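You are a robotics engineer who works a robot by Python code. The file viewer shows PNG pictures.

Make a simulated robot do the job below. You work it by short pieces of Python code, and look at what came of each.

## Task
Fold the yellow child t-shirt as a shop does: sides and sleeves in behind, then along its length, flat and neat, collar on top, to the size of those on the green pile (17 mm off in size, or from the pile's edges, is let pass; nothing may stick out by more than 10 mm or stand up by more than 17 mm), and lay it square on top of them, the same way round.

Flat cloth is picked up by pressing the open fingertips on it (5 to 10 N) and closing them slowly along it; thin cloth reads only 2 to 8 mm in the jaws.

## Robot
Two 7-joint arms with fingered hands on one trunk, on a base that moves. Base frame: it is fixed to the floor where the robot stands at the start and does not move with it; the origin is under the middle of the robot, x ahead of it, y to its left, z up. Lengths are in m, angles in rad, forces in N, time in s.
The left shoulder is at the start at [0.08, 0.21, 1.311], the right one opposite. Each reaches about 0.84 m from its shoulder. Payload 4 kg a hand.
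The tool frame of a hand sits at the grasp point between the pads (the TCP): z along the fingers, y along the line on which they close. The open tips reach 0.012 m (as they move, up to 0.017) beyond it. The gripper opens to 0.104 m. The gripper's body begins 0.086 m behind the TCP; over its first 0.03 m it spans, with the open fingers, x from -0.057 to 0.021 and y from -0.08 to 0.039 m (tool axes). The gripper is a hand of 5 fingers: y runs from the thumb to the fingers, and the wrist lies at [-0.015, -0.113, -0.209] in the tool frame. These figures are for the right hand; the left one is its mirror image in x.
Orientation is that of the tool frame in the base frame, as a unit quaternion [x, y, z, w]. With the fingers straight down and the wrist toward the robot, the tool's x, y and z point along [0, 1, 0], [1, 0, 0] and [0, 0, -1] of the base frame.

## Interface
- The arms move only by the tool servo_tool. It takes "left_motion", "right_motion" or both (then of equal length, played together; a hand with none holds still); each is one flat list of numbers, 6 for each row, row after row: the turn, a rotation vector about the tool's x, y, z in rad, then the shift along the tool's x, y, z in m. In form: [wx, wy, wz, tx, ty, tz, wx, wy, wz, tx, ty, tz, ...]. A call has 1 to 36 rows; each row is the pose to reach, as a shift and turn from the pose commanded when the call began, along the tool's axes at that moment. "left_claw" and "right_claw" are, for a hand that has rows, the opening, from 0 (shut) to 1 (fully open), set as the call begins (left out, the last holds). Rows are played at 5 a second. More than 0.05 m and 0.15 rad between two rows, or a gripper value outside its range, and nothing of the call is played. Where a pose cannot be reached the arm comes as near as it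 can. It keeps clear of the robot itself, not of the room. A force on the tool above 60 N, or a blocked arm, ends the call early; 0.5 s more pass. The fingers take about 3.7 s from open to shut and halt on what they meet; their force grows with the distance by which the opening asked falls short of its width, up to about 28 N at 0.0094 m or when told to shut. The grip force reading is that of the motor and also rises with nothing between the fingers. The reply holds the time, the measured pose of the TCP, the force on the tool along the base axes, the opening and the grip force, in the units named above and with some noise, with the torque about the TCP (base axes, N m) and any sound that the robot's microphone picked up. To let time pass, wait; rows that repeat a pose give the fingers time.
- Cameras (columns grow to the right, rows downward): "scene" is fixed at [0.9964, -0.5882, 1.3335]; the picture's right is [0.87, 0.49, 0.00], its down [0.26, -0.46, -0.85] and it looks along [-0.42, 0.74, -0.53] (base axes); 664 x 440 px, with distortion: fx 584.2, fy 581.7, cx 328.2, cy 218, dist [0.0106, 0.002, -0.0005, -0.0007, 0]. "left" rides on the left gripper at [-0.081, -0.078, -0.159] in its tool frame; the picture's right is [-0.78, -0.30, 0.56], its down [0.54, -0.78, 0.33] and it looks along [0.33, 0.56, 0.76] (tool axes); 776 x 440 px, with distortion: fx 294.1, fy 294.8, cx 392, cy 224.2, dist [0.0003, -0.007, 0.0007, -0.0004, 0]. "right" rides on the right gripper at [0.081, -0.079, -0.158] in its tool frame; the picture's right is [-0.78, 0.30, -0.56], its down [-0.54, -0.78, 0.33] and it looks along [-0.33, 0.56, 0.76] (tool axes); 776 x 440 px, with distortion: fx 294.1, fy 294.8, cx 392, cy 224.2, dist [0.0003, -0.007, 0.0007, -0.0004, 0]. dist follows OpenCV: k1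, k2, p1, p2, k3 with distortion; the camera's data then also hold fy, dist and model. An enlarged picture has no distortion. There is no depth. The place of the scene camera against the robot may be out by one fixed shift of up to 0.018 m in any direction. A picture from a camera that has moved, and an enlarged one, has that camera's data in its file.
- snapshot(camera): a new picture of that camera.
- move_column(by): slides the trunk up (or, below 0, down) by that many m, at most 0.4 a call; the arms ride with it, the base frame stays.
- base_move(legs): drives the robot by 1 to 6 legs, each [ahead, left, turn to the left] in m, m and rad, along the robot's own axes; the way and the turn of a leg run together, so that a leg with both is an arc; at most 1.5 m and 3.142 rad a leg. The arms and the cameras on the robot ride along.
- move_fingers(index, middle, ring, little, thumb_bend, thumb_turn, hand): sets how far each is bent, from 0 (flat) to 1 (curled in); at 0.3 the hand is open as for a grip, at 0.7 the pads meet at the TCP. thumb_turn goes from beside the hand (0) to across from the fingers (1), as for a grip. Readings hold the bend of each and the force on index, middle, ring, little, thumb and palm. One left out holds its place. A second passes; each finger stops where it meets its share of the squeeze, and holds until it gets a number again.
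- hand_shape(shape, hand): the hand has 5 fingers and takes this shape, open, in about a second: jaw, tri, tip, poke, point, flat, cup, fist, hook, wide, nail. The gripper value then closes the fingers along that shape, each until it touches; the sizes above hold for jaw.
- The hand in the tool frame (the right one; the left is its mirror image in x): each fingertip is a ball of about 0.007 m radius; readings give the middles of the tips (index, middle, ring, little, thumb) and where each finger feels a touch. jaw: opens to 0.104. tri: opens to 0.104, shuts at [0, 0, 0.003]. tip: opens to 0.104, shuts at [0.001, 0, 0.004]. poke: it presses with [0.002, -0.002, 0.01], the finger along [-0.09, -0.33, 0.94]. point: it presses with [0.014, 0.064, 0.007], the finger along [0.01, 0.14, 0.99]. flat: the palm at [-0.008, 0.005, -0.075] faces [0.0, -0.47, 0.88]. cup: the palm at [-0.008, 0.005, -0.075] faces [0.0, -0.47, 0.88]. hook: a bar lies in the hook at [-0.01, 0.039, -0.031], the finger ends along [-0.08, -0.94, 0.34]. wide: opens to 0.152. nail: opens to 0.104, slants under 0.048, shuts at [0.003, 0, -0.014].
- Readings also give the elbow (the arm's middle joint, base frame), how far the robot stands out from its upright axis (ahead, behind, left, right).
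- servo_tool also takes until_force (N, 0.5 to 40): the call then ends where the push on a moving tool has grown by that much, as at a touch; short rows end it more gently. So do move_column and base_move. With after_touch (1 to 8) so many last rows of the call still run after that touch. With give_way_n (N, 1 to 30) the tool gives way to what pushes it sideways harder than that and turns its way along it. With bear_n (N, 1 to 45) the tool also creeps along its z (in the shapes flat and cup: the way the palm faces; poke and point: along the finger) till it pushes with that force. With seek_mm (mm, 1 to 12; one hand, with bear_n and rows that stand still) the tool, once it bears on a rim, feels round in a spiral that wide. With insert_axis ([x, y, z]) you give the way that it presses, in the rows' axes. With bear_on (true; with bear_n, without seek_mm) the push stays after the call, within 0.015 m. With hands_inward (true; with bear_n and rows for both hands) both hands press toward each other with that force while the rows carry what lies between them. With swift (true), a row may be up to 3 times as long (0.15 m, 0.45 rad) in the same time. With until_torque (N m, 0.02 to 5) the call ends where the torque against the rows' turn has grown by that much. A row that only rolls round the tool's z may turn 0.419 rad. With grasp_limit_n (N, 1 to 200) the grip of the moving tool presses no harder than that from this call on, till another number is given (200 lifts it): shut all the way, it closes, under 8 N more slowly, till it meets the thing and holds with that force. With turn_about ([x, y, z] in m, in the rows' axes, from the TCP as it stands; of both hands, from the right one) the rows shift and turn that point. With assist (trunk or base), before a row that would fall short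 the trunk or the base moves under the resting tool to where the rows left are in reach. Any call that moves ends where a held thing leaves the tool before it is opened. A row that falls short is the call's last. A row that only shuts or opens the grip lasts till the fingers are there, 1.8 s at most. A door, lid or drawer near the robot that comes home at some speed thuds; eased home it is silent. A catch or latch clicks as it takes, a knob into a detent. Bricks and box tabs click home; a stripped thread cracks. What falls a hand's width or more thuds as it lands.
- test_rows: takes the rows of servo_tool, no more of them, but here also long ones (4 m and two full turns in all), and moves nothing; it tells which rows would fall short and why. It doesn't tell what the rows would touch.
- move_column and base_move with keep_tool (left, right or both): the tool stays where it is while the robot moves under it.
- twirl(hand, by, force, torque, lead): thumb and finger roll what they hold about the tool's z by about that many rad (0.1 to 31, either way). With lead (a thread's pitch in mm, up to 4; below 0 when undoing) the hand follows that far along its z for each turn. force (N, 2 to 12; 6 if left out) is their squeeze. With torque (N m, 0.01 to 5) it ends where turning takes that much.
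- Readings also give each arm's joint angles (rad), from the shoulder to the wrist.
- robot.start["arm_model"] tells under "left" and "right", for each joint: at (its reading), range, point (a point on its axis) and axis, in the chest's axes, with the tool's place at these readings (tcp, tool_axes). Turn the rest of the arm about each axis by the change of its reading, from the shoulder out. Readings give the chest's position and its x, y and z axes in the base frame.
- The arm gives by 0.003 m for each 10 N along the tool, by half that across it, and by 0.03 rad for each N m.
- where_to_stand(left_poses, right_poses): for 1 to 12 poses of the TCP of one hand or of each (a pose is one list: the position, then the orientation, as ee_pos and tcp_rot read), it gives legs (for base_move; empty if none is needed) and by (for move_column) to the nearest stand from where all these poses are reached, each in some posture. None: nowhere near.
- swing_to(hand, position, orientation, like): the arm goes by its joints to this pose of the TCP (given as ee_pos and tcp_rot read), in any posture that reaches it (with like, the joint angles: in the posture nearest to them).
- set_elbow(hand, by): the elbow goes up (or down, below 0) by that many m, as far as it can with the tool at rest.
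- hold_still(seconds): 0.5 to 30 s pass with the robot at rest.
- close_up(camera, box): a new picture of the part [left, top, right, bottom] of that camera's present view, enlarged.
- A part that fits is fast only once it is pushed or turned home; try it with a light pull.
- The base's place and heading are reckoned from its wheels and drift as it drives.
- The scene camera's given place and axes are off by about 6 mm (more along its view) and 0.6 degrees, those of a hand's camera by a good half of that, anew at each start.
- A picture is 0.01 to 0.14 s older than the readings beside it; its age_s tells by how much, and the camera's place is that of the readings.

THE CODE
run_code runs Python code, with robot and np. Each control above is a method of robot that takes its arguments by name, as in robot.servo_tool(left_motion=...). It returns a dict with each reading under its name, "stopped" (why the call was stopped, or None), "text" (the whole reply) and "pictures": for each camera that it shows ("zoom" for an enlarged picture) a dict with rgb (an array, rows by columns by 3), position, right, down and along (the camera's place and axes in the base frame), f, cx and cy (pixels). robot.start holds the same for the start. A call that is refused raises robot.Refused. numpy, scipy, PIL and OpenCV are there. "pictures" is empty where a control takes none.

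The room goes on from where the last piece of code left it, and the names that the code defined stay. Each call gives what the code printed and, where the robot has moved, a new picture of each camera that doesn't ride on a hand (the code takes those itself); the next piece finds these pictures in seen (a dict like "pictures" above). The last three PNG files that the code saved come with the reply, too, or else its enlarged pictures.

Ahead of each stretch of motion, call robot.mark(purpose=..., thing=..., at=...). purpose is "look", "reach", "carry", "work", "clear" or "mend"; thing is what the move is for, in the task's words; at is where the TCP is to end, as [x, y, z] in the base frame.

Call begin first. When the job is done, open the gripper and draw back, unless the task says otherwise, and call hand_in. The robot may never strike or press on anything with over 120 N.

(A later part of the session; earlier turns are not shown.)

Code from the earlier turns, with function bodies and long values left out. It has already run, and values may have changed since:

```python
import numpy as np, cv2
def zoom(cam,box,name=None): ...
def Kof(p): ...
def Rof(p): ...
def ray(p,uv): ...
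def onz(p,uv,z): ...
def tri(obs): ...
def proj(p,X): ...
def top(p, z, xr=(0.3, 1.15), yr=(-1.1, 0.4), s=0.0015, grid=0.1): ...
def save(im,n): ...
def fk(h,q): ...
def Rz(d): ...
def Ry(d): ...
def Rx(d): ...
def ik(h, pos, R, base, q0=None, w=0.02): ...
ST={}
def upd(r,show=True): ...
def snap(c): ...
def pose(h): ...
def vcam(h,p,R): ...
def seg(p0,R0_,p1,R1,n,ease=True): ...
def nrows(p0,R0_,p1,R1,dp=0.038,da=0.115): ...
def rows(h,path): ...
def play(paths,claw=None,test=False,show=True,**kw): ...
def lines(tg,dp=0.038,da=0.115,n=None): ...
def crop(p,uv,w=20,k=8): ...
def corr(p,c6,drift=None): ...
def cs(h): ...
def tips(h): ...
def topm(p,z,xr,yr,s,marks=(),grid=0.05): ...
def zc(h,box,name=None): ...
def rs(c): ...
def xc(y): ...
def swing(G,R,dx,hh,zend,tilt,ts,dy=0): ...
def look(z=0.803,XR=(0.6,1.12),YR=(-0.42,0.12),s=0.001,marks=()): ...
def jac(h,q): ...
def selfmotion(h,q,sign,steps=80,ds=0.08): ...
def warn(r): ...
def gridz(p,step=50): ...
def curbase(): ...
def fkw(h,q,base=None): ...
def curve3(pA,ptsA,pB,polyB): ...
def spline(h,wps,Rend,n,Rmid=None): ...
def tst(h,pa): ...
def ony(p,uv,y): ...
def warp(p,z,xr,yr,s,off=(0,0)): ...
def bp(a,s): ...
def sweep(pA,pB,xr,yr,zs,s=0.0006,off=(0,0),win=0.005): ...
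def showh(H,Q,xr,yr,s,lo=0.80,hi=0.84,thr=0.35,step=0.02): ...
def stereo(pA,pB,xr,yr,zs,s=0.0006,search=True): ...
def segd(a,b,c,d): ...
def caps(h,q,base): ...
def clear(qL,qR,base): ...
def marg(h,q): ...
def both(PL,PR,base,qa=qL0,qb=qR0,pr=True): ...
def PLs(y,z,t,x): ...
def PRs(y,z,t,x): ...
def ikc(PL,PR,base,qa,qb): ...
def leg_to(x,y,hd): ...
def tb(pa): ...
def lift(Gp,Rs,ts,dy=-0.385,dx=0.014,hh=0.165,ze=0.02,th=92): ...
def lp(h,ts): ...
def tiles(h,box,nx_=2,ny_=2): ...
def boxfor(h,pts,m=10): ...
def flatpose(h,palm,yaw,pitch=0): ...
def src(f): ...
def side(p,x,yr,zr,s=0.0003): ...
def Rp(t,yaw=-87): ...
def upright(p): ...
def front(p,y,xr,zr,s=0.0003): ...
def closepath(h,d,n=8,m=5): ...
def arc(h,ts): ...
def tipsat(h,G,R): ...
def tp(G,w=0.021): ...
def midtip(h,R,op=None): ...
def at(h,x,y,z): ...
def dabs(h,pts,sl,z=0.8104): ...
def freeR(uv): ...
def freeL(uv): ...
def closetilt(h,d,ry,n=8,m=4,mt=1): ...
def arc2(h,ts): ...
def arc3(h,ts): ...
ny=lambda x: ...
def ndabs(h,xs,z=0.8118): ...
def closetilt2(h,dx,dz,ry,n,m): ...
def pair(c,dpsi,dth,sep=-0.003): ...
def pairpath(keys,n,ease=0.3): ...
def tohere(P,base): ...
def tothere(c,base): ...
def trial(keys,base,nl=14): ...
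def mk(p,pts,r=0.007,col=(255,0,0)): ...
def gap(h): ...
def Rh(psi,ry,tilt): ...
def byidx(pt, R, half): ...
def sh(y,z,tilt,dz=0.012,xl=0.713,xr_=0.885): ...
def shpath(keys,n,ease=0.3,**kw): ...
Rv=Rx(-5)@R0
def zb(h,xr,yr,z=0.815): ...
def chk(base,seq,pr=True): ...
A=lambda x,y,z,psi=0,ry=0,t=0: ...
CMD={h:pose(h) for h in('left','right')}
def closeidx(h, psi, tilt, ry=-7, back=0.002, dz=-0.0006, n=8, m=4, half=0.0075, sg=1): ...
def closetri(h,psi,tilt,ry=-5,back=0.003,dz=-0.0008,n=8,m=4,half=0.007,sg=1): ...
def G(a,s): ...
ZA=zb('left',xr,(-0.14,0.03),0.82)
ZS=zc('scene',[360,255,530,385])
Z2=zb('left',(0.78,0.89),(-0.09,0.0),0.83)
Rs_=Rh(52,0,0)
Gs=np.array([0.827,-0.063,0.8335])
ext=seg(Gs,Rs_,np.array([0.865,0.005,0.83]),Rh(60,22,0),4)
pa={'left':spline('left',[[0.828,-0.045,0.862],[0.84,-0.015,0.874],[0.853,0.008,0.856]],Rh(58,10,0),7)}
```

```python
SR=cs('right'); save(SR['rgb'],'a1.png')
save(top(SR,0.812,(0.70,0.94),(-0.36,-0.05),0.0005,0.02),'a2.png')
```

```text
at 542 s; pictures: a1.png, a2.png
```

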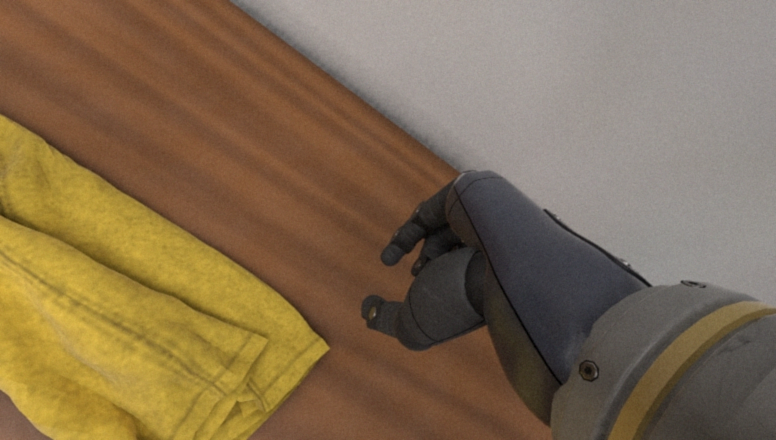

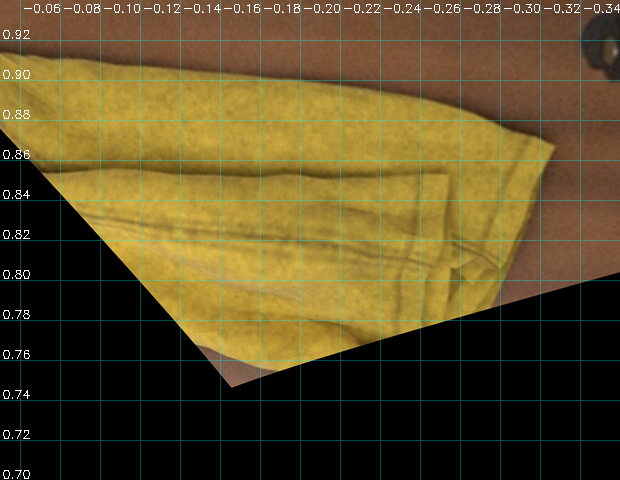

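```python
robot.mark(purpose='mend',thing='yellow t-shirt hem',at=[0.745,-0.25,0.815])
pa={'right':spline('right',[[0.82,-0.30,0.925],[0.745,-0.275,0.90]],Rh(-10,0,10),6)}
r=play(pa,claw={'right':0.35})
SR=cs('right'); ZR=zb('right',(0.69,0.89),(-0.31,-0.12)); save(ZR['rgb'],'a1.png')
save(top(SR,0.812,(0.68,0.94),(-0.36,0.0),0.0005,0.02),'a2.png')
save(zc('scene',[240,320,460,440])['rgb'],'a3.png')
```

```text
t 543.7 stopped: None
  left [0.8528, 0.0086, 0.8559] F [-2.9, -1.1, 1.0] open 0.0 grip 9.9 elbow [0.585, 0.164, 1.073] ff [0.0, 0.1, 0.0, 0.0, 0.0, 0.1]
  right [0.7453, -0.2757, 0.9] F [1.0, 0.8, 1.4] open 0.0355 grip 0.1 elbow [0.534, -0.593, 1.123] ff [0.1, 0.0, 0.0, 0.1, 0.0, 0.1]
   right off target [ 0.0003 -0.0007  0.    ] 0.003
at 544 s; pictures: scene, a1.png, a2.png, a3.png
```

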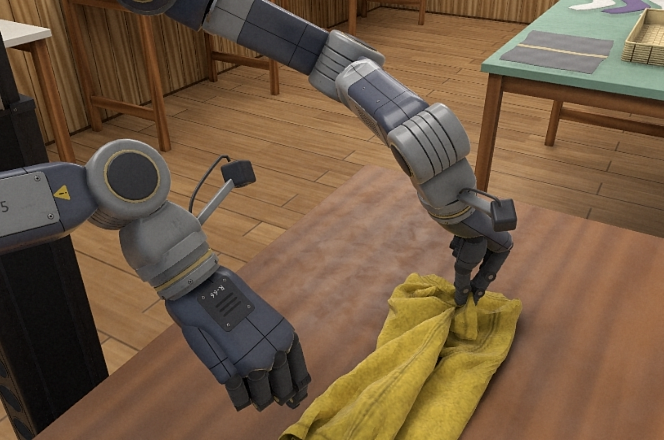

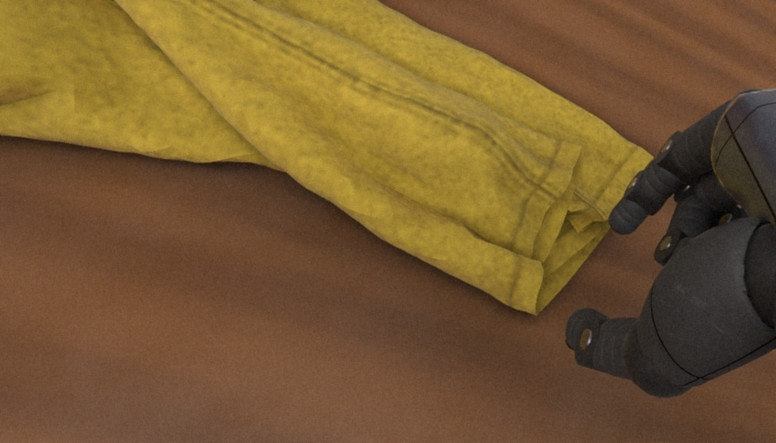

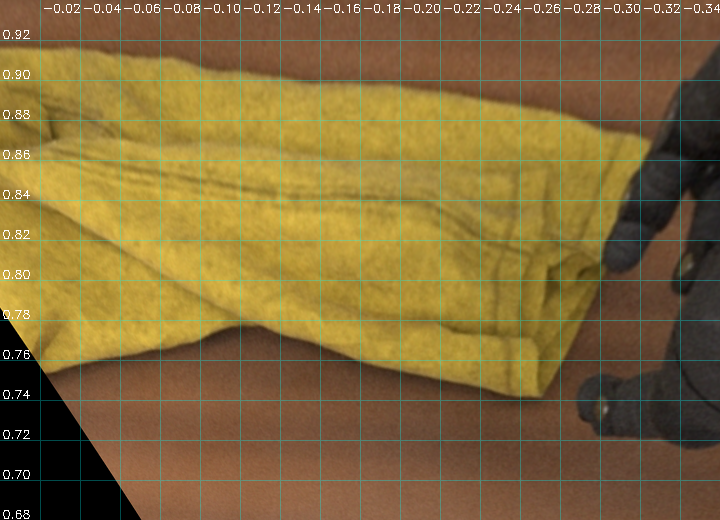

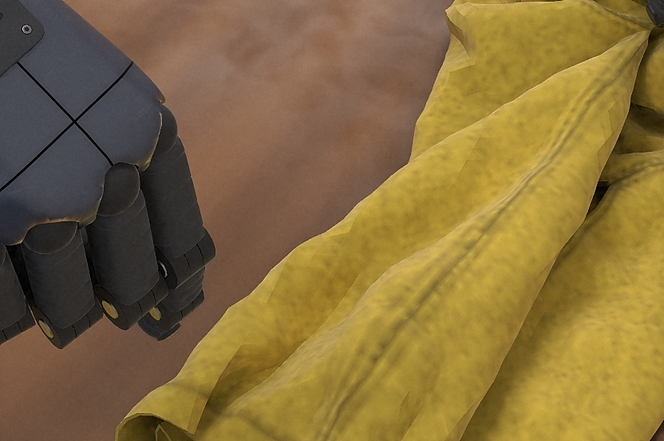

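```python
ZS=zc('scene',[240,320,460,440])
seamR=np.array([(220,8),(300,52),(370,88),(440,108),(480,131),(520,170),(558,200)],float)
seamS=np.array([(590,100),(545,170),(480,240),(400,335),(345,405),(325,440)],float)
dS=np.vstack([np.linspace(seamS[i],seamS[i+1],20) for i in range(len(seamS)-1)])
for u in seamR:
    c=[tri([(ZR,tuple(u)),(ZS,tuple(s))]) for s in dS]; k=int(np.argmin([x[1][0] for x in c])); print(u,np.round(c[k][0],3),c[k][1],dS[k])
Z=zb('right',(0.74,0.86),(-0.28,-0.2)); save(Z['rgb'],'a1.png')
```

```text
[220.   8.] [ 0.837 -0.078  0.839] [0.0002, 0.0002] [571.0526 129.4737]
[300.  52.] [ 0.832 -0.115  0.834] [0.0, 0.0] [524.4737 192.1053]
[370.  88.] [ 0.827 -0.151  0.834] [0.0004, 0.0004] [471.5789 250.    ]
[440. 108.] [ 0.826 -0.187  0.841] [0.0001, 0.0001] [429.4737 300.    ]
[480. 131.] [ 0.822 -0.21   0.839] [0.0002, 0.0002] [391.3158 346.0526]
[520. 170.] [ 0.815 -0.238  0.825] [0.0001, 0.0001] [336.5789 419.7368]
[558. 200.] [ 0.811 -0.257  0.829] [0.0096, 0.0096] [325. 440.]
at 544 s; pictures: a1.png
```

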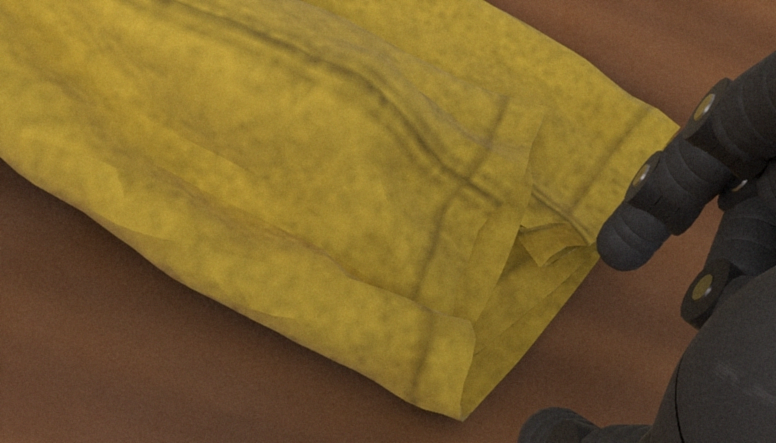

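```python
Rg=Rh(-10,0,10); Gp=np.array([0.814,-0.231,0.8235])
pa={'right':spline('right',[[0.795,-0.245,0.875],Gp+np.array([0,0,0.02]),Gp],Rg,6)}
r=play(pa,claw={'right':0.3})
print(np.round(tips('right')[[0,4]],4))
save(zc('right',[260,190,470,380])['rgb'],'a1.png')
r=play({'right':closepath('right',[0,0,-0.002],n=7,m=3)},claw={'right':0.008},grasp_limit_n=10)
print(gap('right'))
p,R=CMD['right']
r=play({'right':[(p+np.array([-0.002,-0.002,0.012]),R),(p+np.array([-0.008,-0.004,0.03]),R)]})
print(gap('right'))
save(zc('right',[220,170,470,400])['rgb'],'a2.png'); save(cs('left')['rgb'],'a3.png')
```

```text
t 546.0 stopped: None
  left [0.8529, 0.0087, 0.856] F [-2.2, -0.7, 1.7] open 0.0 grip 10.2 elbow [0.585, 0.165, 1.072] ff [0.0, 0.0, 0.1, 0.1, 0.0, 0.0]
  right [0.8139, -0.2307, 0.8238] F [0.1, 0.7, 0.5] open 0.0304 grip 0.0 elbow [0.568, -0.529, 1.092] ff [0.1, 0.0, 0.0, 0.0, 0.0, 0.0]
   right off target [-0.0001  0.0003  0.0003] 0.004
[[ 0.8368 -0.2348  0.8194]
 [ 0.7911 -0.2268  0.8213]]
t 549.2 stopped: None
  left [0.8528, 0.0087, 0.856] F [-2.2, -0.7, 1.8] open 0.0 grip 10.3 elbow [0.585, 0.165, 1.072] ff [0.1, 0.1, 0.0, 0.0, 0.0, 0.0]
  right [0.8141, -0.2312, 0.8219] F [0.5, 1.2, 1.7] open 0.0 grip 9.5 elbow [0.568, -0.528, 1.09] ff [0.0, 0.1, 0.0, 0.0, 0.0, 0.0]
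   right off target [ 0.0002 -0.0005  0.0001] 0.0
0.0151
t 550.2 stopped: None
  left [0.853, 0.0087, 0.8557] F [-2.4, -0.9, 1.8] open 0.0 grip 10.4 elbow [0.585, 0.164, 1.073] ff [0.0, 0.1, 0.0, 0.0, 0.1, 0.0]
  right [0.8059, -0.2354, 0.8519] F [1.2, 0.4, -1.3] open 0.0 grip 9.9 elbow [0.567, -0.539, 1.105] ff [0.0, 0.0, 0.1, 0.1, 0.0, 0.0]
   right off target [-0.0002 -0.0002  0.    ] 0.0
0.0151
at 550 s; pictures: scene, a1.png, a2.png, a3.png
```

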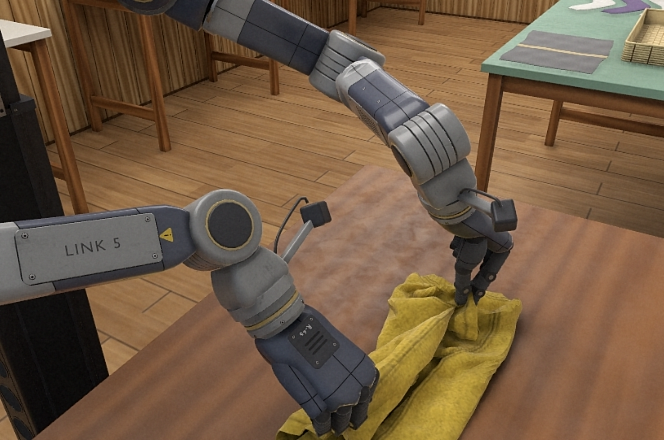

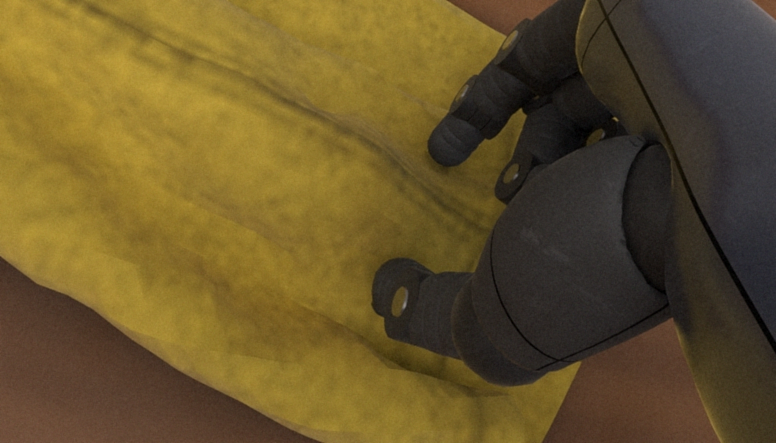

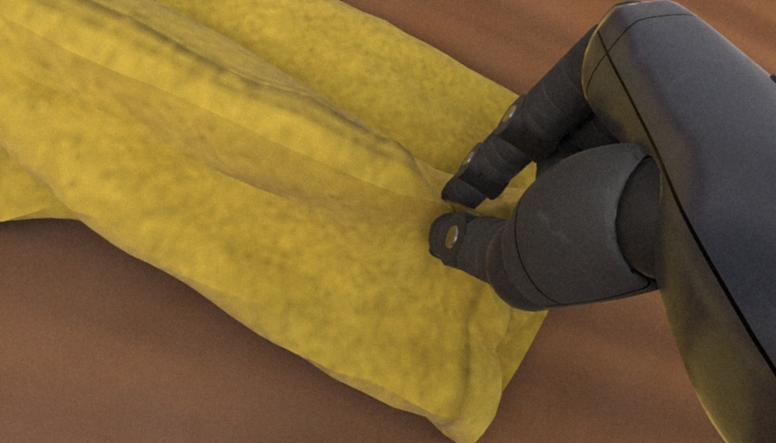

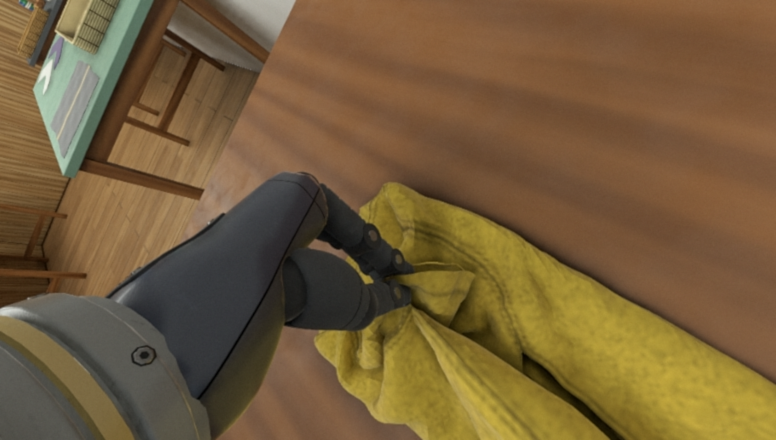

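```python
pl=spline('left',[[0.81,-0.02,0.882],[0.745,-0.045,0.882],[0.685,-0.054,0.852],[0.652,-0.056,0.832]],Rh(25,-15,0),12)
pr=spline('right',[[0.775,-0.265,0.878],[0.725,-0.291,0.878],[0.672,-0.301,0.85],[0.64,-0.304,0.83]],Rh(-4,-18,8),12)
print([round(float(np.linalg.norm(a[0]-b[0])),3) for a,b in zip(pl,pr)])
pa={'left':pl,'right':pr}; print(tb(pa))
robot.mark(purpose='mend',thing='yellow t-shirt near side',at=[0.64,-0.304,0.83])
r=play(pa)
print(gap('right'),ST['left_fingertips'])
SL=cs('left'); SR=cs('right'); ZS=zc('scene',[200,240,540,440])
xr=(0.58,0.94); yr=(-0.36,0.12)
save(top(SR,0.81,xr,yr,0.0006,0.05),'a1.png'); save(SL['rgb'],'a2.png'); save(ZS['rgb'],'a3.png')
```

```text
[0.248, 0.248, 0.248, 0.248, 0.249, 0.249, 0.249, 0.248, 0.248, 0.248, 0.248, 0.248]
every row is in reach
left fingertips at the last pose, as now bent (base frame): [[0.657, -0.063, 0.829], [0.652, -0.047, 0.827], [0.622, -0.042, 0.895], [0.615, -0.032, 0.9], [0.644, -0.059, 0.826]]
right fingertips at the last pose, as now bent (base frame): [[0.647, -0.302, 0.827], [0.619, -0.318, 0.883], [0.614, -0.336, 0.887], [0.61, -0.348, 0.889], [0.632, -0.302, 0.823]]
t 553.2 stopped: None
  left [0.6508, -0.0564, 0.8328] F [0.3, 0.7, 1.9] open 0.0 grip 9.9 elbow [0.557, 0.181, 1.049] ff [0.0, 0.1, 0.1, 0.0, 0.0, 0.1]
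  right [0.6393, -0.3032, 0.8303] F [2.3, 1.2, 1.2] open 0.0 grip 10.2 elbow [0.452, -0.626, 1.069] ff [0.0, 0.1, 0.1, 0.0, 0.0, 0.1]
   left off target [-0.0012 -0.0004  0.0008] 0.007
   right off target [-0.0007  0.0008  0.0003] 0.006
0.0151 [[-0.0094, 0.001, 0.0041], [0.0088, 0.0028, 0.0063], [0.0247, -0.0044, -0.0663], [0.0366, -0.0053, -0.0714], [0.001, -0.0082, 0.0047]]
at 554 s; pictures: scene, a1.png, a2.png, a3.png
```

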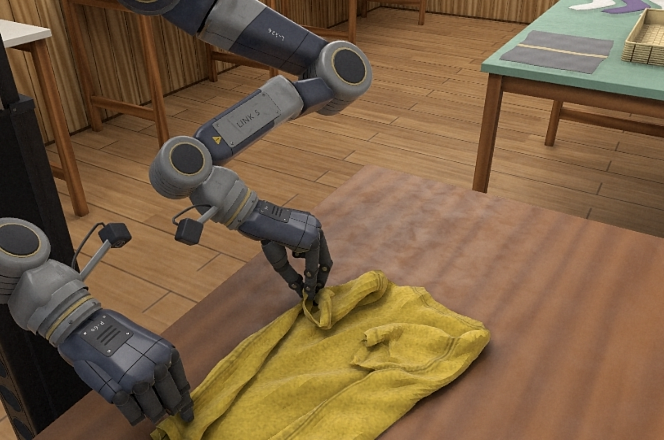

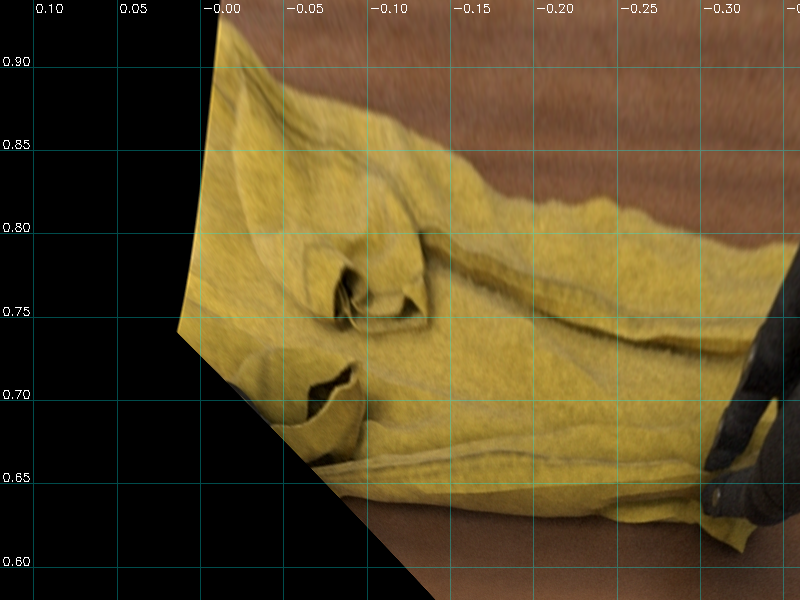

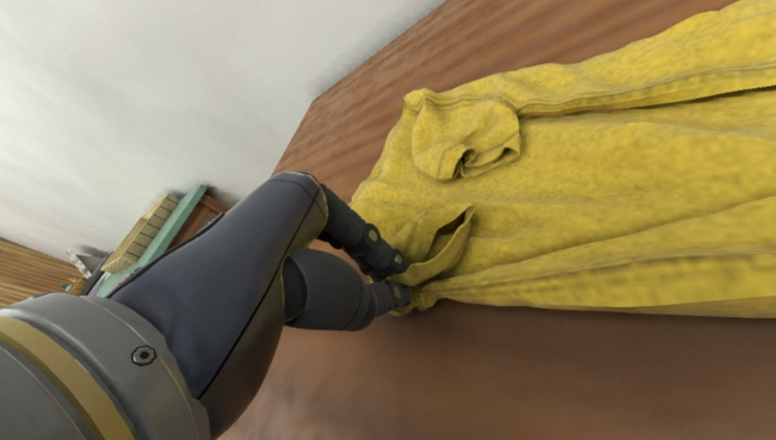

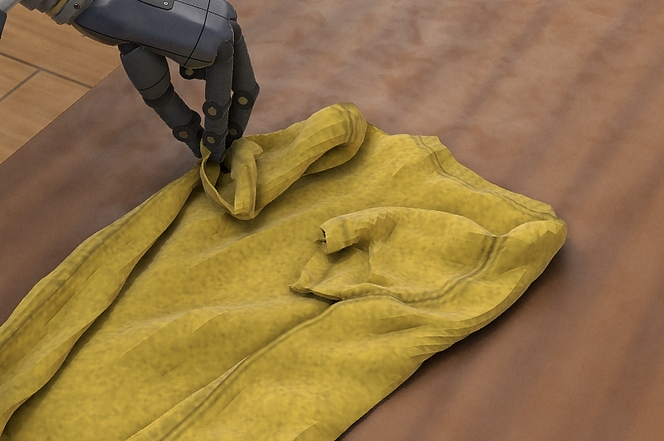

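```python
robot.mark(purpose='mend',thing='yellow t-shirt shoulders',at=[0.88,-0.03,0.92])
out={}
for h in ('left','right'):
    p,R=CMD[h]
    out[h]=[(p+np.array([0,0,-0.004]),R),(p+np.array([0,0,-0.005]),R),(p+np.array([-0.002,0,0.0]),R),(p+np.array([-0.006,0,0.018]),R),(p+np.array([-0.008,0,0.045]),R)]
sv=dict(CMD)
for h in out: CMD[h]=out[h][-1]
out['left']+=spline('left',[[0.66,0.02,0.94],[0.70,0.12,0.98]],Rv,9)
out['right']+=spline('right',[[0.72,-0.25,0.94],[0.89,-0.12,0.96]],Rh(5,0,-5),9)
CMD.update(sv); print(tb(out))
r=play(out,claw={'left':0.3,'right':0.3})
xr=(0.60,0.94); yr=(-0.36,0.10)
ZA=zb('left',(0.62,0.92),(-0.30,0.08)); save(top(ZA,0.812,xr,yr,0.0005,0.05),'a1.png')
ZA=zb('left',(0.64,0.92),(-0.12,0.08)); save(ZA['rgb'],'a2.png')
SR=cs('right'); save(SR['rgb'],'a3.png')
```

```text
every row is in reach
left fingertips at the last pose, as now bent (base frame): [[0.701, 0.11, 0.977], [0.703, 0.127, 0.974], [0.696, 0.15, 1.044], [0.695, 0.162, 1.048], [0.691, 0.119, 0.977]]
right fingertips at the last pose, as now bent (base frame): [[0.897, -0.12, 0.954], [0.889, -0.124, 1.019], [0.888, -0.141, 1.027], [0.887, -0.152, 1.033], [0.882, -0.122, 0.955]]
t 558.4 stopped: None
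  left [0.7009, 0.1196, 0.9809] F [-1.6, 1.1, 1.1] open 0.0312 grip 0.0 elbow [0.358, 0.257, 1.019] ff [0.0, 0.1, 0.0, 0.0, 0.1, 0.0]
  right [0.8902, -0.1211, 0.9604] F [-0.4, 2.2, 0.5] open 0.0328 grip 0.0 elbow [0.624, -0.389, 1.162] ff [0.0, 0.0, 0.0, 0.0, 0.0, 0.1]
   left off target [ 0.0009 -0.0004  0.0009] 0.008
   right off target [ 0.0002 -0.0011  0.0004] 0.004
at 558 s; pictures: scene, a1.png, a2.png, a3.png
```

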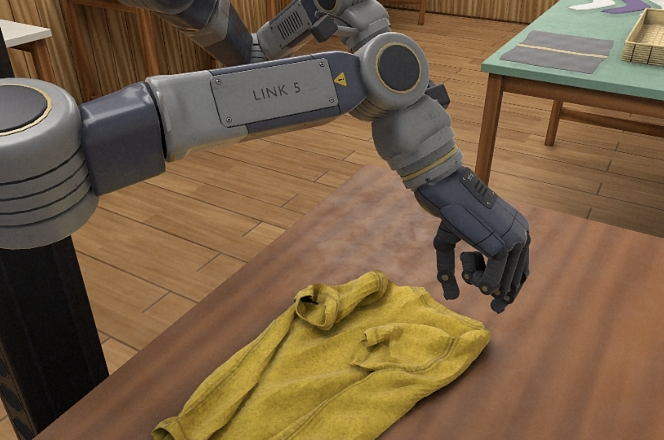

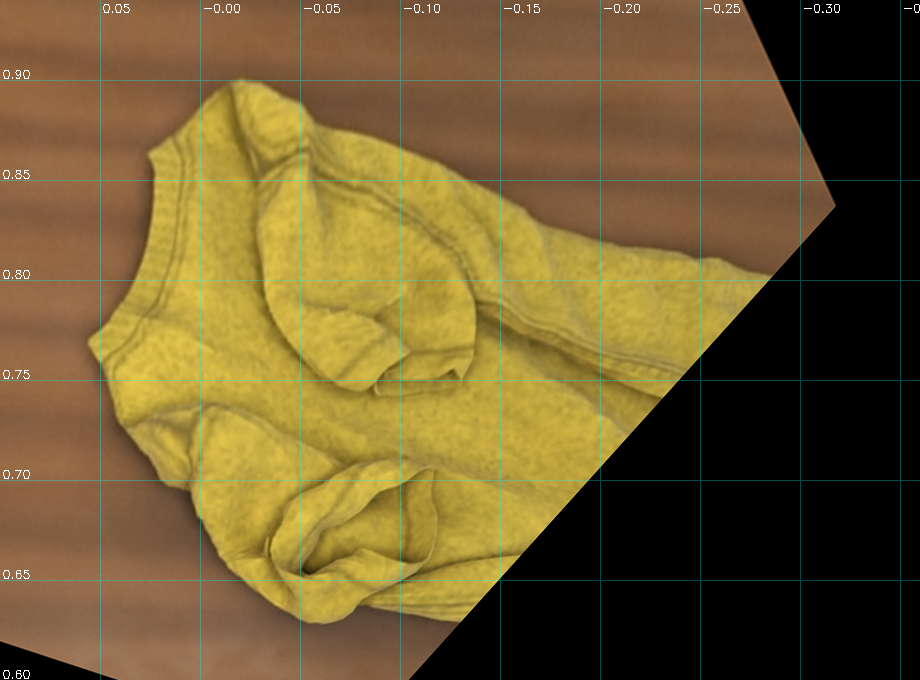

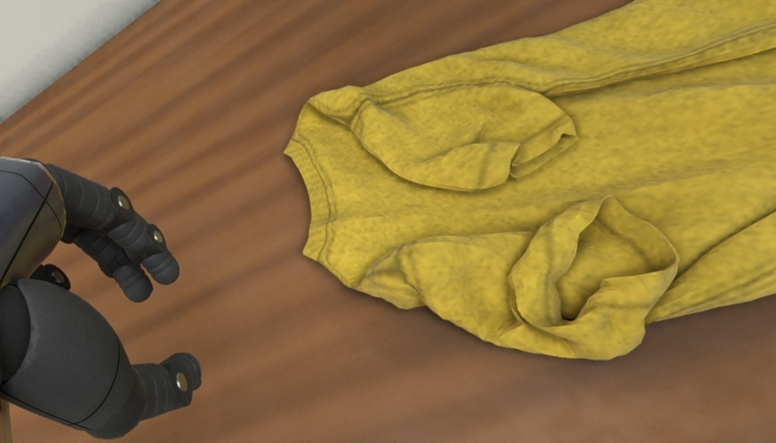

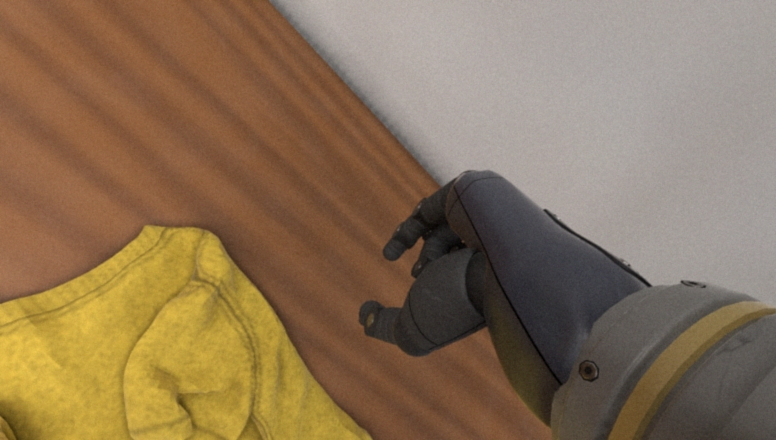

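```python
xr=(0.66,0.92); yr=(-0.10,0.08)
ZA=zb('left',xr,yr,0.815)
r=play(lines({'left':(np.array([0.70,0.06,0.955]),Rv)},n=3),show=False)
ZB=zb('left',xr,yr,0.815)
H,Q,C=stereo(ZA,ZB,xr,yr,np.arange(0.798,0.87,0.001),s=0.0004)
save(np.hstack([showh(H,Q,xr,yr,0.0004,hi=0.86,step=0.02),top(ZB,0.82,xr,yr,0.0004,0.02)]),'a1.png')
ZS=zc('scene',[280,255,500,400]); save(ZS['rgb'],'a3.png')
ZR=zc('right',[100,210,320,420]); save(ZR['rgb'],'a2.png')
```

```text
offset 0.0 [0.13  0.151 0.197 0.311 0.558 0.653 0.436 0.286 0.224 0.178 0.141] dv 0.1970515173916701
at 560 s; pictures: scene, a1.png, a3.png, a2.png
```

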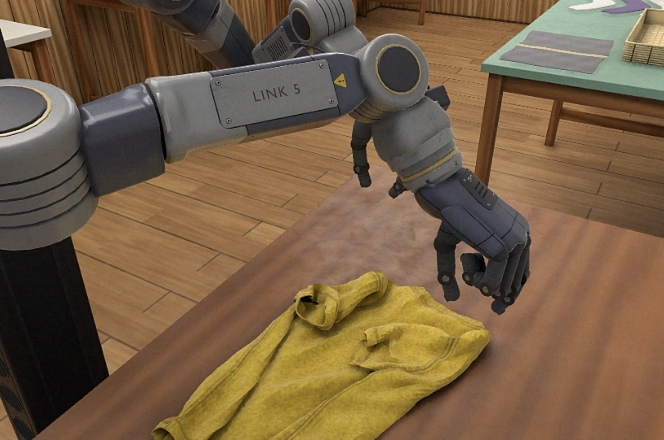

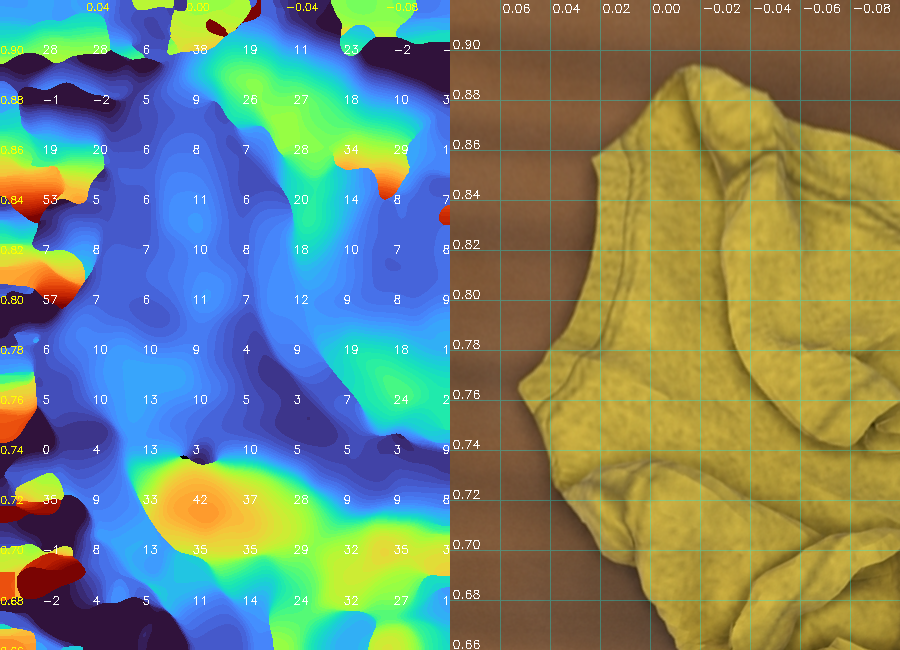

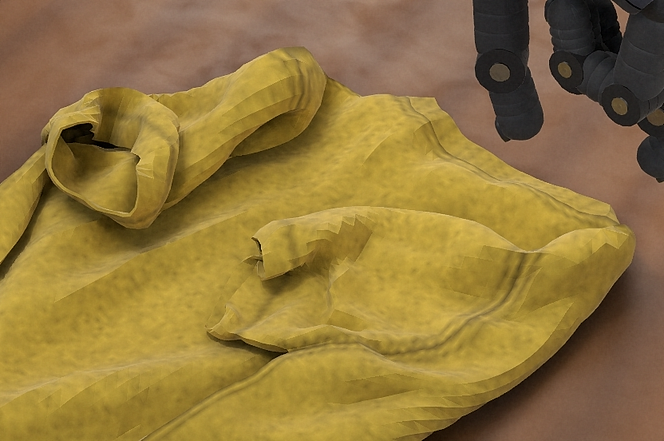

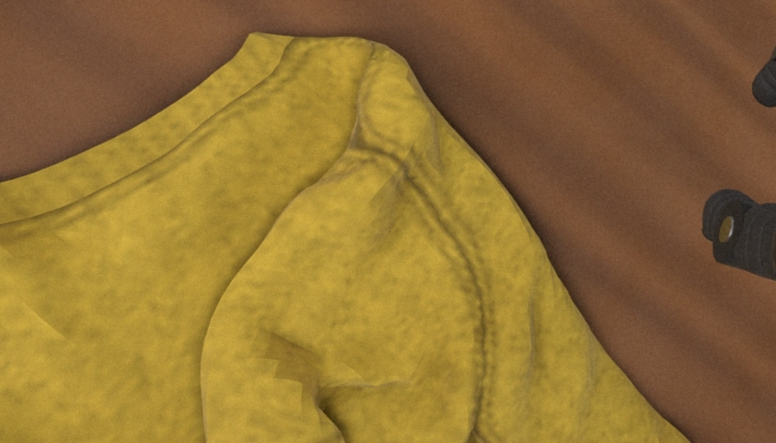

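```python
qa=np.array(ST['left_joint angles']); qb=np.array(ST['right_joint angles'])
def sw(y,z,t,xl=0.70,xr_=0.935,pl=-80,pr=80):
    return {'left':(np.array([xl,y,z]),Rx(t)@Rh(pl,0,0)),'right':(np.array([xr_,y,z]),Rx(t)@Rh(pr,0,0))}
seq=[(A(0.717,0.003,0.832,-15),A(0.86,-0.04,0.823,100)),(A(0.70,-0.04,0.95,-55),A(0.925,-0.05,0.95,88))]
for k in [(-0.2,1.10,0),(-0.34,1.235,0),(-0.33,1.18,0),(-0.15,1.0,-5),(0.02,0.83,-20)]:
    P=sw(*k); seq.append((P['left'],P['right']))
res=[]
for base in [curbase()]+[(bx,by,bh,bz) for bx in (0.30,0.36,0.42) for by in (-0.28,-0.2,-0.12) for bh in (-10,5,20) for bz in (1.21,1.31)]:
    o=np.array(chk(base,seq)); res.append((''.join('.' if e<0.002 and c>0.015 and m>0.04 else 'x' for e,m,c in o),round(o[:,0].max(),3),round(o[:,1].min(),2),round(o[:,2].min(),3),np.round(base,2)))
print(res[0]); res.sort(key=lambda r:(r[0].count('x'),r[1],-r[2]))
for r_ in res[:12]: print(r_)
```

```text
('xxxxxxx', np.float64(0.062), np.float64(0.01), np.float64(0.03), array([ 0.26, -0.18, -3.9 ,  1.21]))
('.......', np.float64(0.0), np.float64(0.32), np.float64(0.081), array([ 0.42, -0.28, 20.  ,  1.21]))
('.......', np.float64(0.0), np.float64(0.31), np.float64(0.023), array([ 0.36, -0.12, 20.  ,  1.31]))
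('.......', np.float64(0.0), np.float64(0.24), np.float64(0.053), array([ 0.42, -0.2 , 20.  ,  1.21]))
('.......', np.float64(0.0), np.float64(0.23), np.float64(0.078), array([ 0.36, -0.2 , 20.  ,  1.21]))
('.......', np.float64(0.0), np.float64(0.21), np.float64(0.036), array([ 0.42, -0.2 , 20.  ,  1.31]))
('.......', np.float64(0.0), np.float64(0.16), np.float64(0.055), array([ 0.42, -0.12,  5.  ,  1.21]))
('.......', np.float64(0.0), np.float64(0.15), np.float64(0.056), array([ 0.36, -0.12,  5.  ,  1.21]))
('.......', np.float64(0.0), np.float64(0.15), np.float64(0.025), array([ 0.42, -0.12, 20.  ,  1.21]))
('.......', np.float64(0.0), np.float64(0.14), np.float64(0.042), array([ 0.36, -0.12, 20.  ,  1.21]))
('.......', np.float64(0.0), np.float64(0.12), np.float64(0.081), array([ 0.42, -0.2 ,  5.  ,  1.21]))
('.......', np.float64(0.0), np.float64(0.1), np.float64(0.034), array([ 0.3 , -0.12, 20.  ,  1.21]))
('x......', np.float64(0.0), np.float64(0.01), np.float64(0.029), array([ 0.42, -0.12,  5.  ,  1.31]))
at 560 s; pictures: none, as the robot has not moved
```

```python
r=upd(robot.base_move(legs=[leg_to(0.40,-0.23,20)],keep_tool='both'),False); warn(r)
r=upd(robot.hand_shape(shape='tri',hand='right'),False)
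CMD={h:pose(h) for h in('left','right')}; print(curbase())
RL_=Rh(-15,0,0); RR_=Rh(100,0,0)
GL=np.array([0.716,0.0,0.831]); GR=np.array([0.857,-0.038,0.8215])
pa={'left':spline('left',[[0.708,0.025,0.915],GL+np.array([0,0,0.045])],RL_,16),'right':spline('right',[[0.87,-0.07,0.92],GR+np.array([0,0,0.045])],RR_,16)}
print(tb(pa))
qa=np.array(ST['left_joint angles']); qb=np.array(ST['right_joint angles'])
print(chk(curbase(),list(zip(pa['left'],pa['right']))[::3]))
```

```text
[]
(0.40040000000000003, -0.2279, np.float64(18.96490301883025), 1.2109)
every row is in reach
left fingertips at the last pose, as now bent (base frame): [[0.736, -0.015, 0.872], [0.74, 0.002, 0.872], [0.715, 0.026, 0.932], [0.717, 0.038, 0.938], [0.693, 0.006, 0.873]]
right fingertips at the last pose, as now bent (base frame): [[0.838, 0.017, 0.863], [0.856, 0.021, 0.862], [0.883, -0.041, 0.921], [0.894, -0.04, 0.928], [0.867, -0.096, 0.864]]
[(np.float64(0.0), np.float64(0.27), np.float64(0.109)), (np.float64(0.0), np.float64(0.28), np.float64(0.095)), (np.float64(0.0), np.float64(0.3), np.float64(0.091)), (np.float64(0.0), np.float64(0.33), np.float64(0.098)), (np.float64(0.0), np.float64(0.36), np.float64(0.095)), (np.float64(0.0), np.float64(0.39), np.float64(0.078))]
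at 565 s; pictures: scene
```

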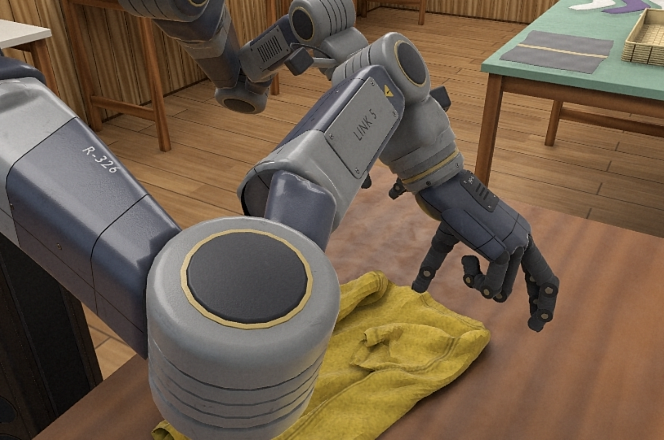

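```python
robot.mark(purpose='reach',thing='yellow t-shirt shoulders',at=[float(v) for v in GR])
r=play(pa,claw={'left':0.36,'right':0.3})
def T3(h,Gp,R): return (Gp+np.array(ST[h+'_fingertips'])@R.T)[[0,1,4]]
ZL=zb('left',(0.67,0.77),(-0.05,0.05),0.83); ZR=zb('right',(0.81,0.91),(-0.08,0.02),0.82)
save(mk(ZL,T3('left',GL,RL_)),'a1.png'); save(mk(ZR,T3('right',GR,RR_)),'a2.png')
print(np.round(T3('left',GL,RL_),3),np.round(T3('right',GR,RR_),3))
save(np.hstack([topm(ZL,0.835,(0.67,0.77),(-0.05,0.05),0.00025,T3('left',GL,RL_),0.02),topm(ZR,0.824,(0.81,0.91),(-0.08,0.02),0.00025,T3('right',GR,RR_),0.02)]),'a3.png')
```

```text
t 569.9 stopped: None
  left [0.7162, -0.0001, 0.8756] F [-0.6, 0.0, 2.0] open 0.0363 grip 0.0 elbow [0.366, 0.19, 0.985] ff [0.0, 0.0, 0.0, 0.0, 0.0, 0.0]
  right [0.8565, -0.0384, 0.8666] F [0.7, 1.2, 1.6] open 0.032 grip 0.0 elbow [0.823, -0.441, 1.101] ff [0.1, 0.0, 0.0, 0.1, 0.0, 0.0]
   left off target [ 0.0002 -0.0001 -0.0004] 0.006
   right off target [-0.0005 -0.0004  0.0001] 0.002
[[ 0.737 -0.015  0.827]
 [ 0.743  0.001  0.826]
 [ 0.69   0.006  0.828]] [[ 0.844 -0.017  0.818]
 [ 0.861 -0.013  0.818]
 [ 0.861 -0.062  0.818]]
at 570 s; pictures: scene, a1.png, a2.png, a3.png
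```

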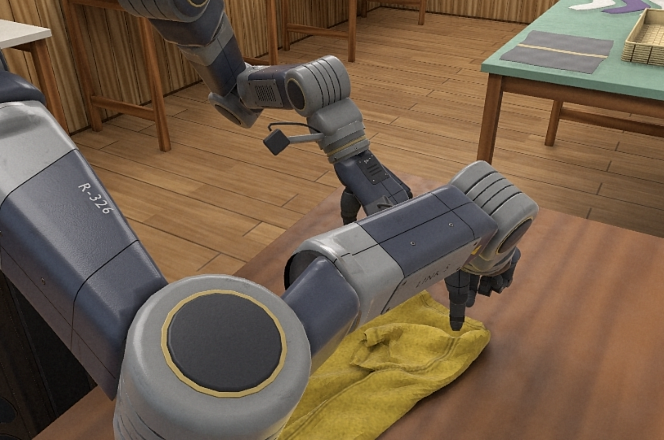

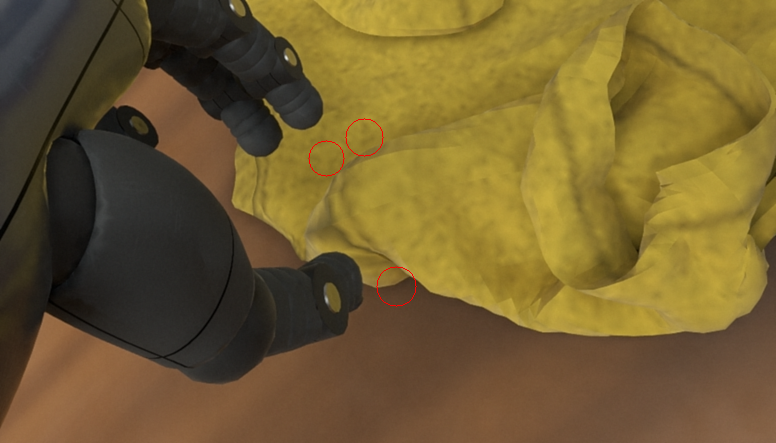

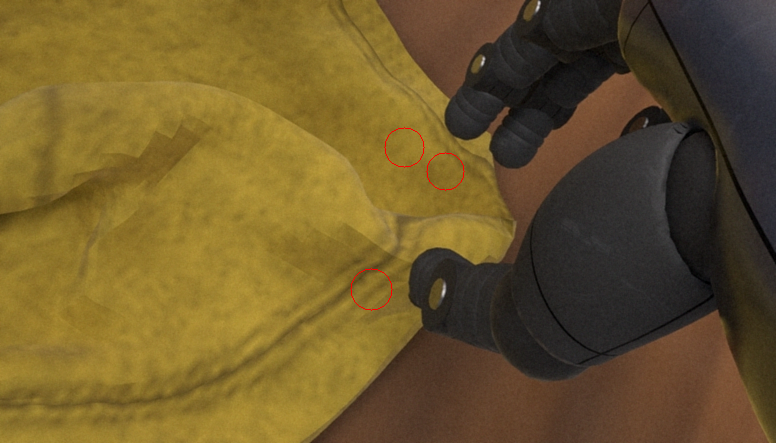

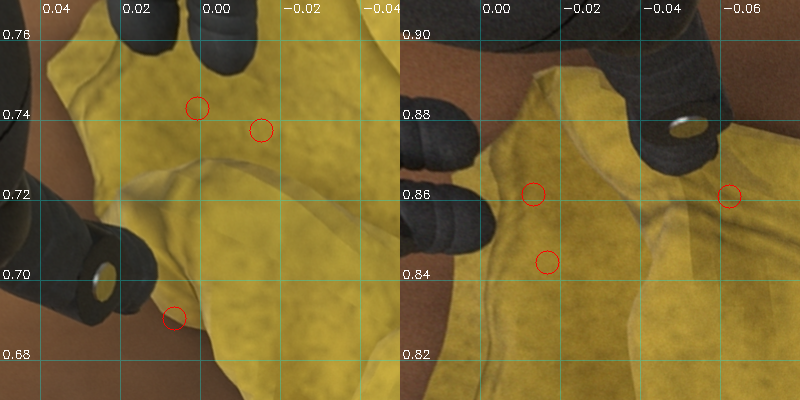

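```python
GL=np.array([0.713,0.002,0.830]); GR=np.array([0.856,-0.044,0.8222])
r=play(lines({'left':(GL,RL_),'right':(GR,RR_)},n=4),show=False)
pa={'left':closepath('left',[0,0,0],n=8),'right':closepath('right',[0.002,-0.010,0.0],n=8,m=4)}
r=play(pa,claw={'left':0.0,'right':0.0},grasp_limit_n=14)
def g3(h):
    t=np.array(ST[h+'_fingertips']); return np.round([np.linalg.norm(t[0]-t[4]),np.linalg.norm(t[1]-t[4]),(t[0,1]+t[1,1])/2-t[4,1]],4)
print(g3('left'),g3('right'))
pl,Rl=CMD['left']; pr,Rr=CMD['right']
pa={'left':[(pl+np.array([-0.001,0,0.012]),Rl),(pl+np.array([-0.003,0,0.03]),Rh(-20,0,0))],'right':[(pr+np.array([0.002,0,0.012]),Rr),(pr+np.array([0.01,0.002,0.035]),Rr)]}
r=play(pa,show=False); print(g3('left'),g3('right'))
save(zc('left',[300,170,560,400])['rgb'],'a1.png'); save(zc('right',[220,170,480,400])['rgb'],'a2.png')
```

```text
t 573.1 stopped: None
  left [0.7127, 0.0019, 0.8302] F [-0.7, -0.7, 2.9] open 0.0 grip 13.8 elbow [0.344, 0.187, 0.988] ff [0.0, 0.1, 0.1, 0.0, 0.1, 0.0]
  right [0.8583, -0.0534, 0.8222] F [-0.3, 1.1, 0.4] open 0.0 grip 14.3 elbow [0.812, -0.45, 1.079] ff [0.0, 0.0, 0.1, 0.1, 0.0, 0.0]
   left off target [0.     0.     0.0004] 0.0
   right off target [-0.0007  0.0002  0.0002] 0.0
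[0.0135 0.0134 0.0102] [0.0134 0.0163 0.01  ]
[0.0139 0.013  0.0097] [0.0138 0.0145 0.0092]
at 575 s; pictures: scene, a1.png, a2.png
```

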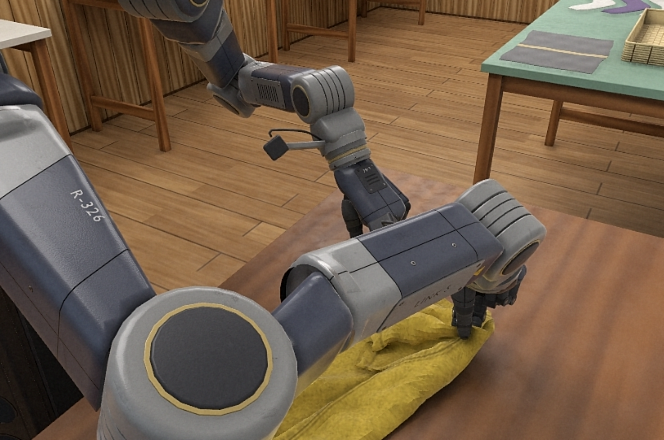

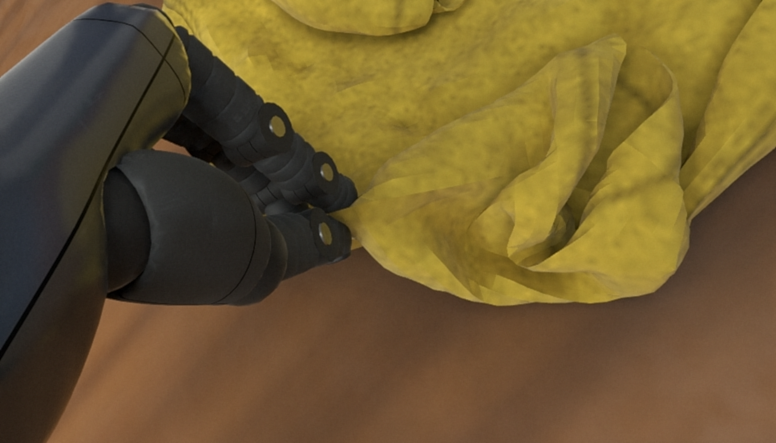

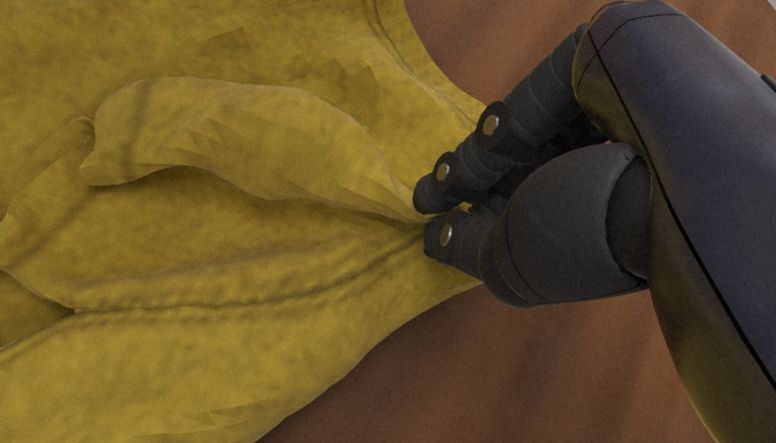

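```python
P=sw(-0.33,1.225,0,xl=0.705,xr_=0.93)
pa={'left':spline('left',[[0.704,-0.04,0.95],[0.705,-0.17,1.10],P['left'][0]],P['left'][1],18,Rmid=Rh(-65,0,0)),
    'right':spline('right',[[0.912,-0.07,0.95],[0.927,-0.18,1.10],P['right'][0]],P['right'][1],18)}
print([round(float(np.linalg.norm(a[0]-b[0])),3) for a,b in zip(pa['left'],pa['right'])]); print(tb(pa))
robot.mark(purpose='mend',thing='yellow t-shirt',at=[float(v) for v in P['right'][0]])
r=play(pa); warn(r); print(g3('left'),g3('right'))
save(cs('left')['rgb'],'a1.png'); save(cs('right')['rgb'],'a2.png')
```

```text
[0.176, 0.186, 0.197, 0.207, 0.215, 0.22, 0.223, 0.224, 0.224, 0.223, 0.222, 0.222, 0.222, 0.222, 0.223, 0.224, 0.224, 0.225]
every row is in reach
left fingertips at the last pose, as now bent (base frame): [[0.696, -0.336, 1.219], [0.714, -0.332, 1.218], [0.729, -0.324, 1.289], [0.74, -0.321, 1.294], [0.703, -0.324, 1.219]]
right fingertips at the last pose, as now bent (base frame): [[0.921, -0.328, 1.221], [0.942, -0.332, 1.221], [0.953, -0.339, 1.29], [0.964, -0.343, 1.295], [0.929, -0.34, 1.221]]
t 579.8 stopped: None
  left [0.7046, -0.3325, 1.223] F [0.8, -0.8, 0.6] open 0.0 grip 14.3 elbow [0.7, 0.029, 1.264] ff [0.0, 0.0, 0.0, 0.1, 0.0, 0.0]
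  right [0.9289, -0.3315, 1.2239] F [-1.2, 1.9, -1.2] open 0.0 grip 13.8 elbow [0.751, -0.616, 1.254] ff [0.0, 0.0, 0.1, 0.0, 0.0, 0.0]
   left off target [-0.0004 -0.0025 -0.002 ] 0.009
   right off target [-0.0011 -0.0015 -0.0011] 0.004
[]
[0.0136 0.013  0.0093] [0.0126 0.0144 0.008 ]
at 582 s; pictures: scene, a1.png, a2.png
```

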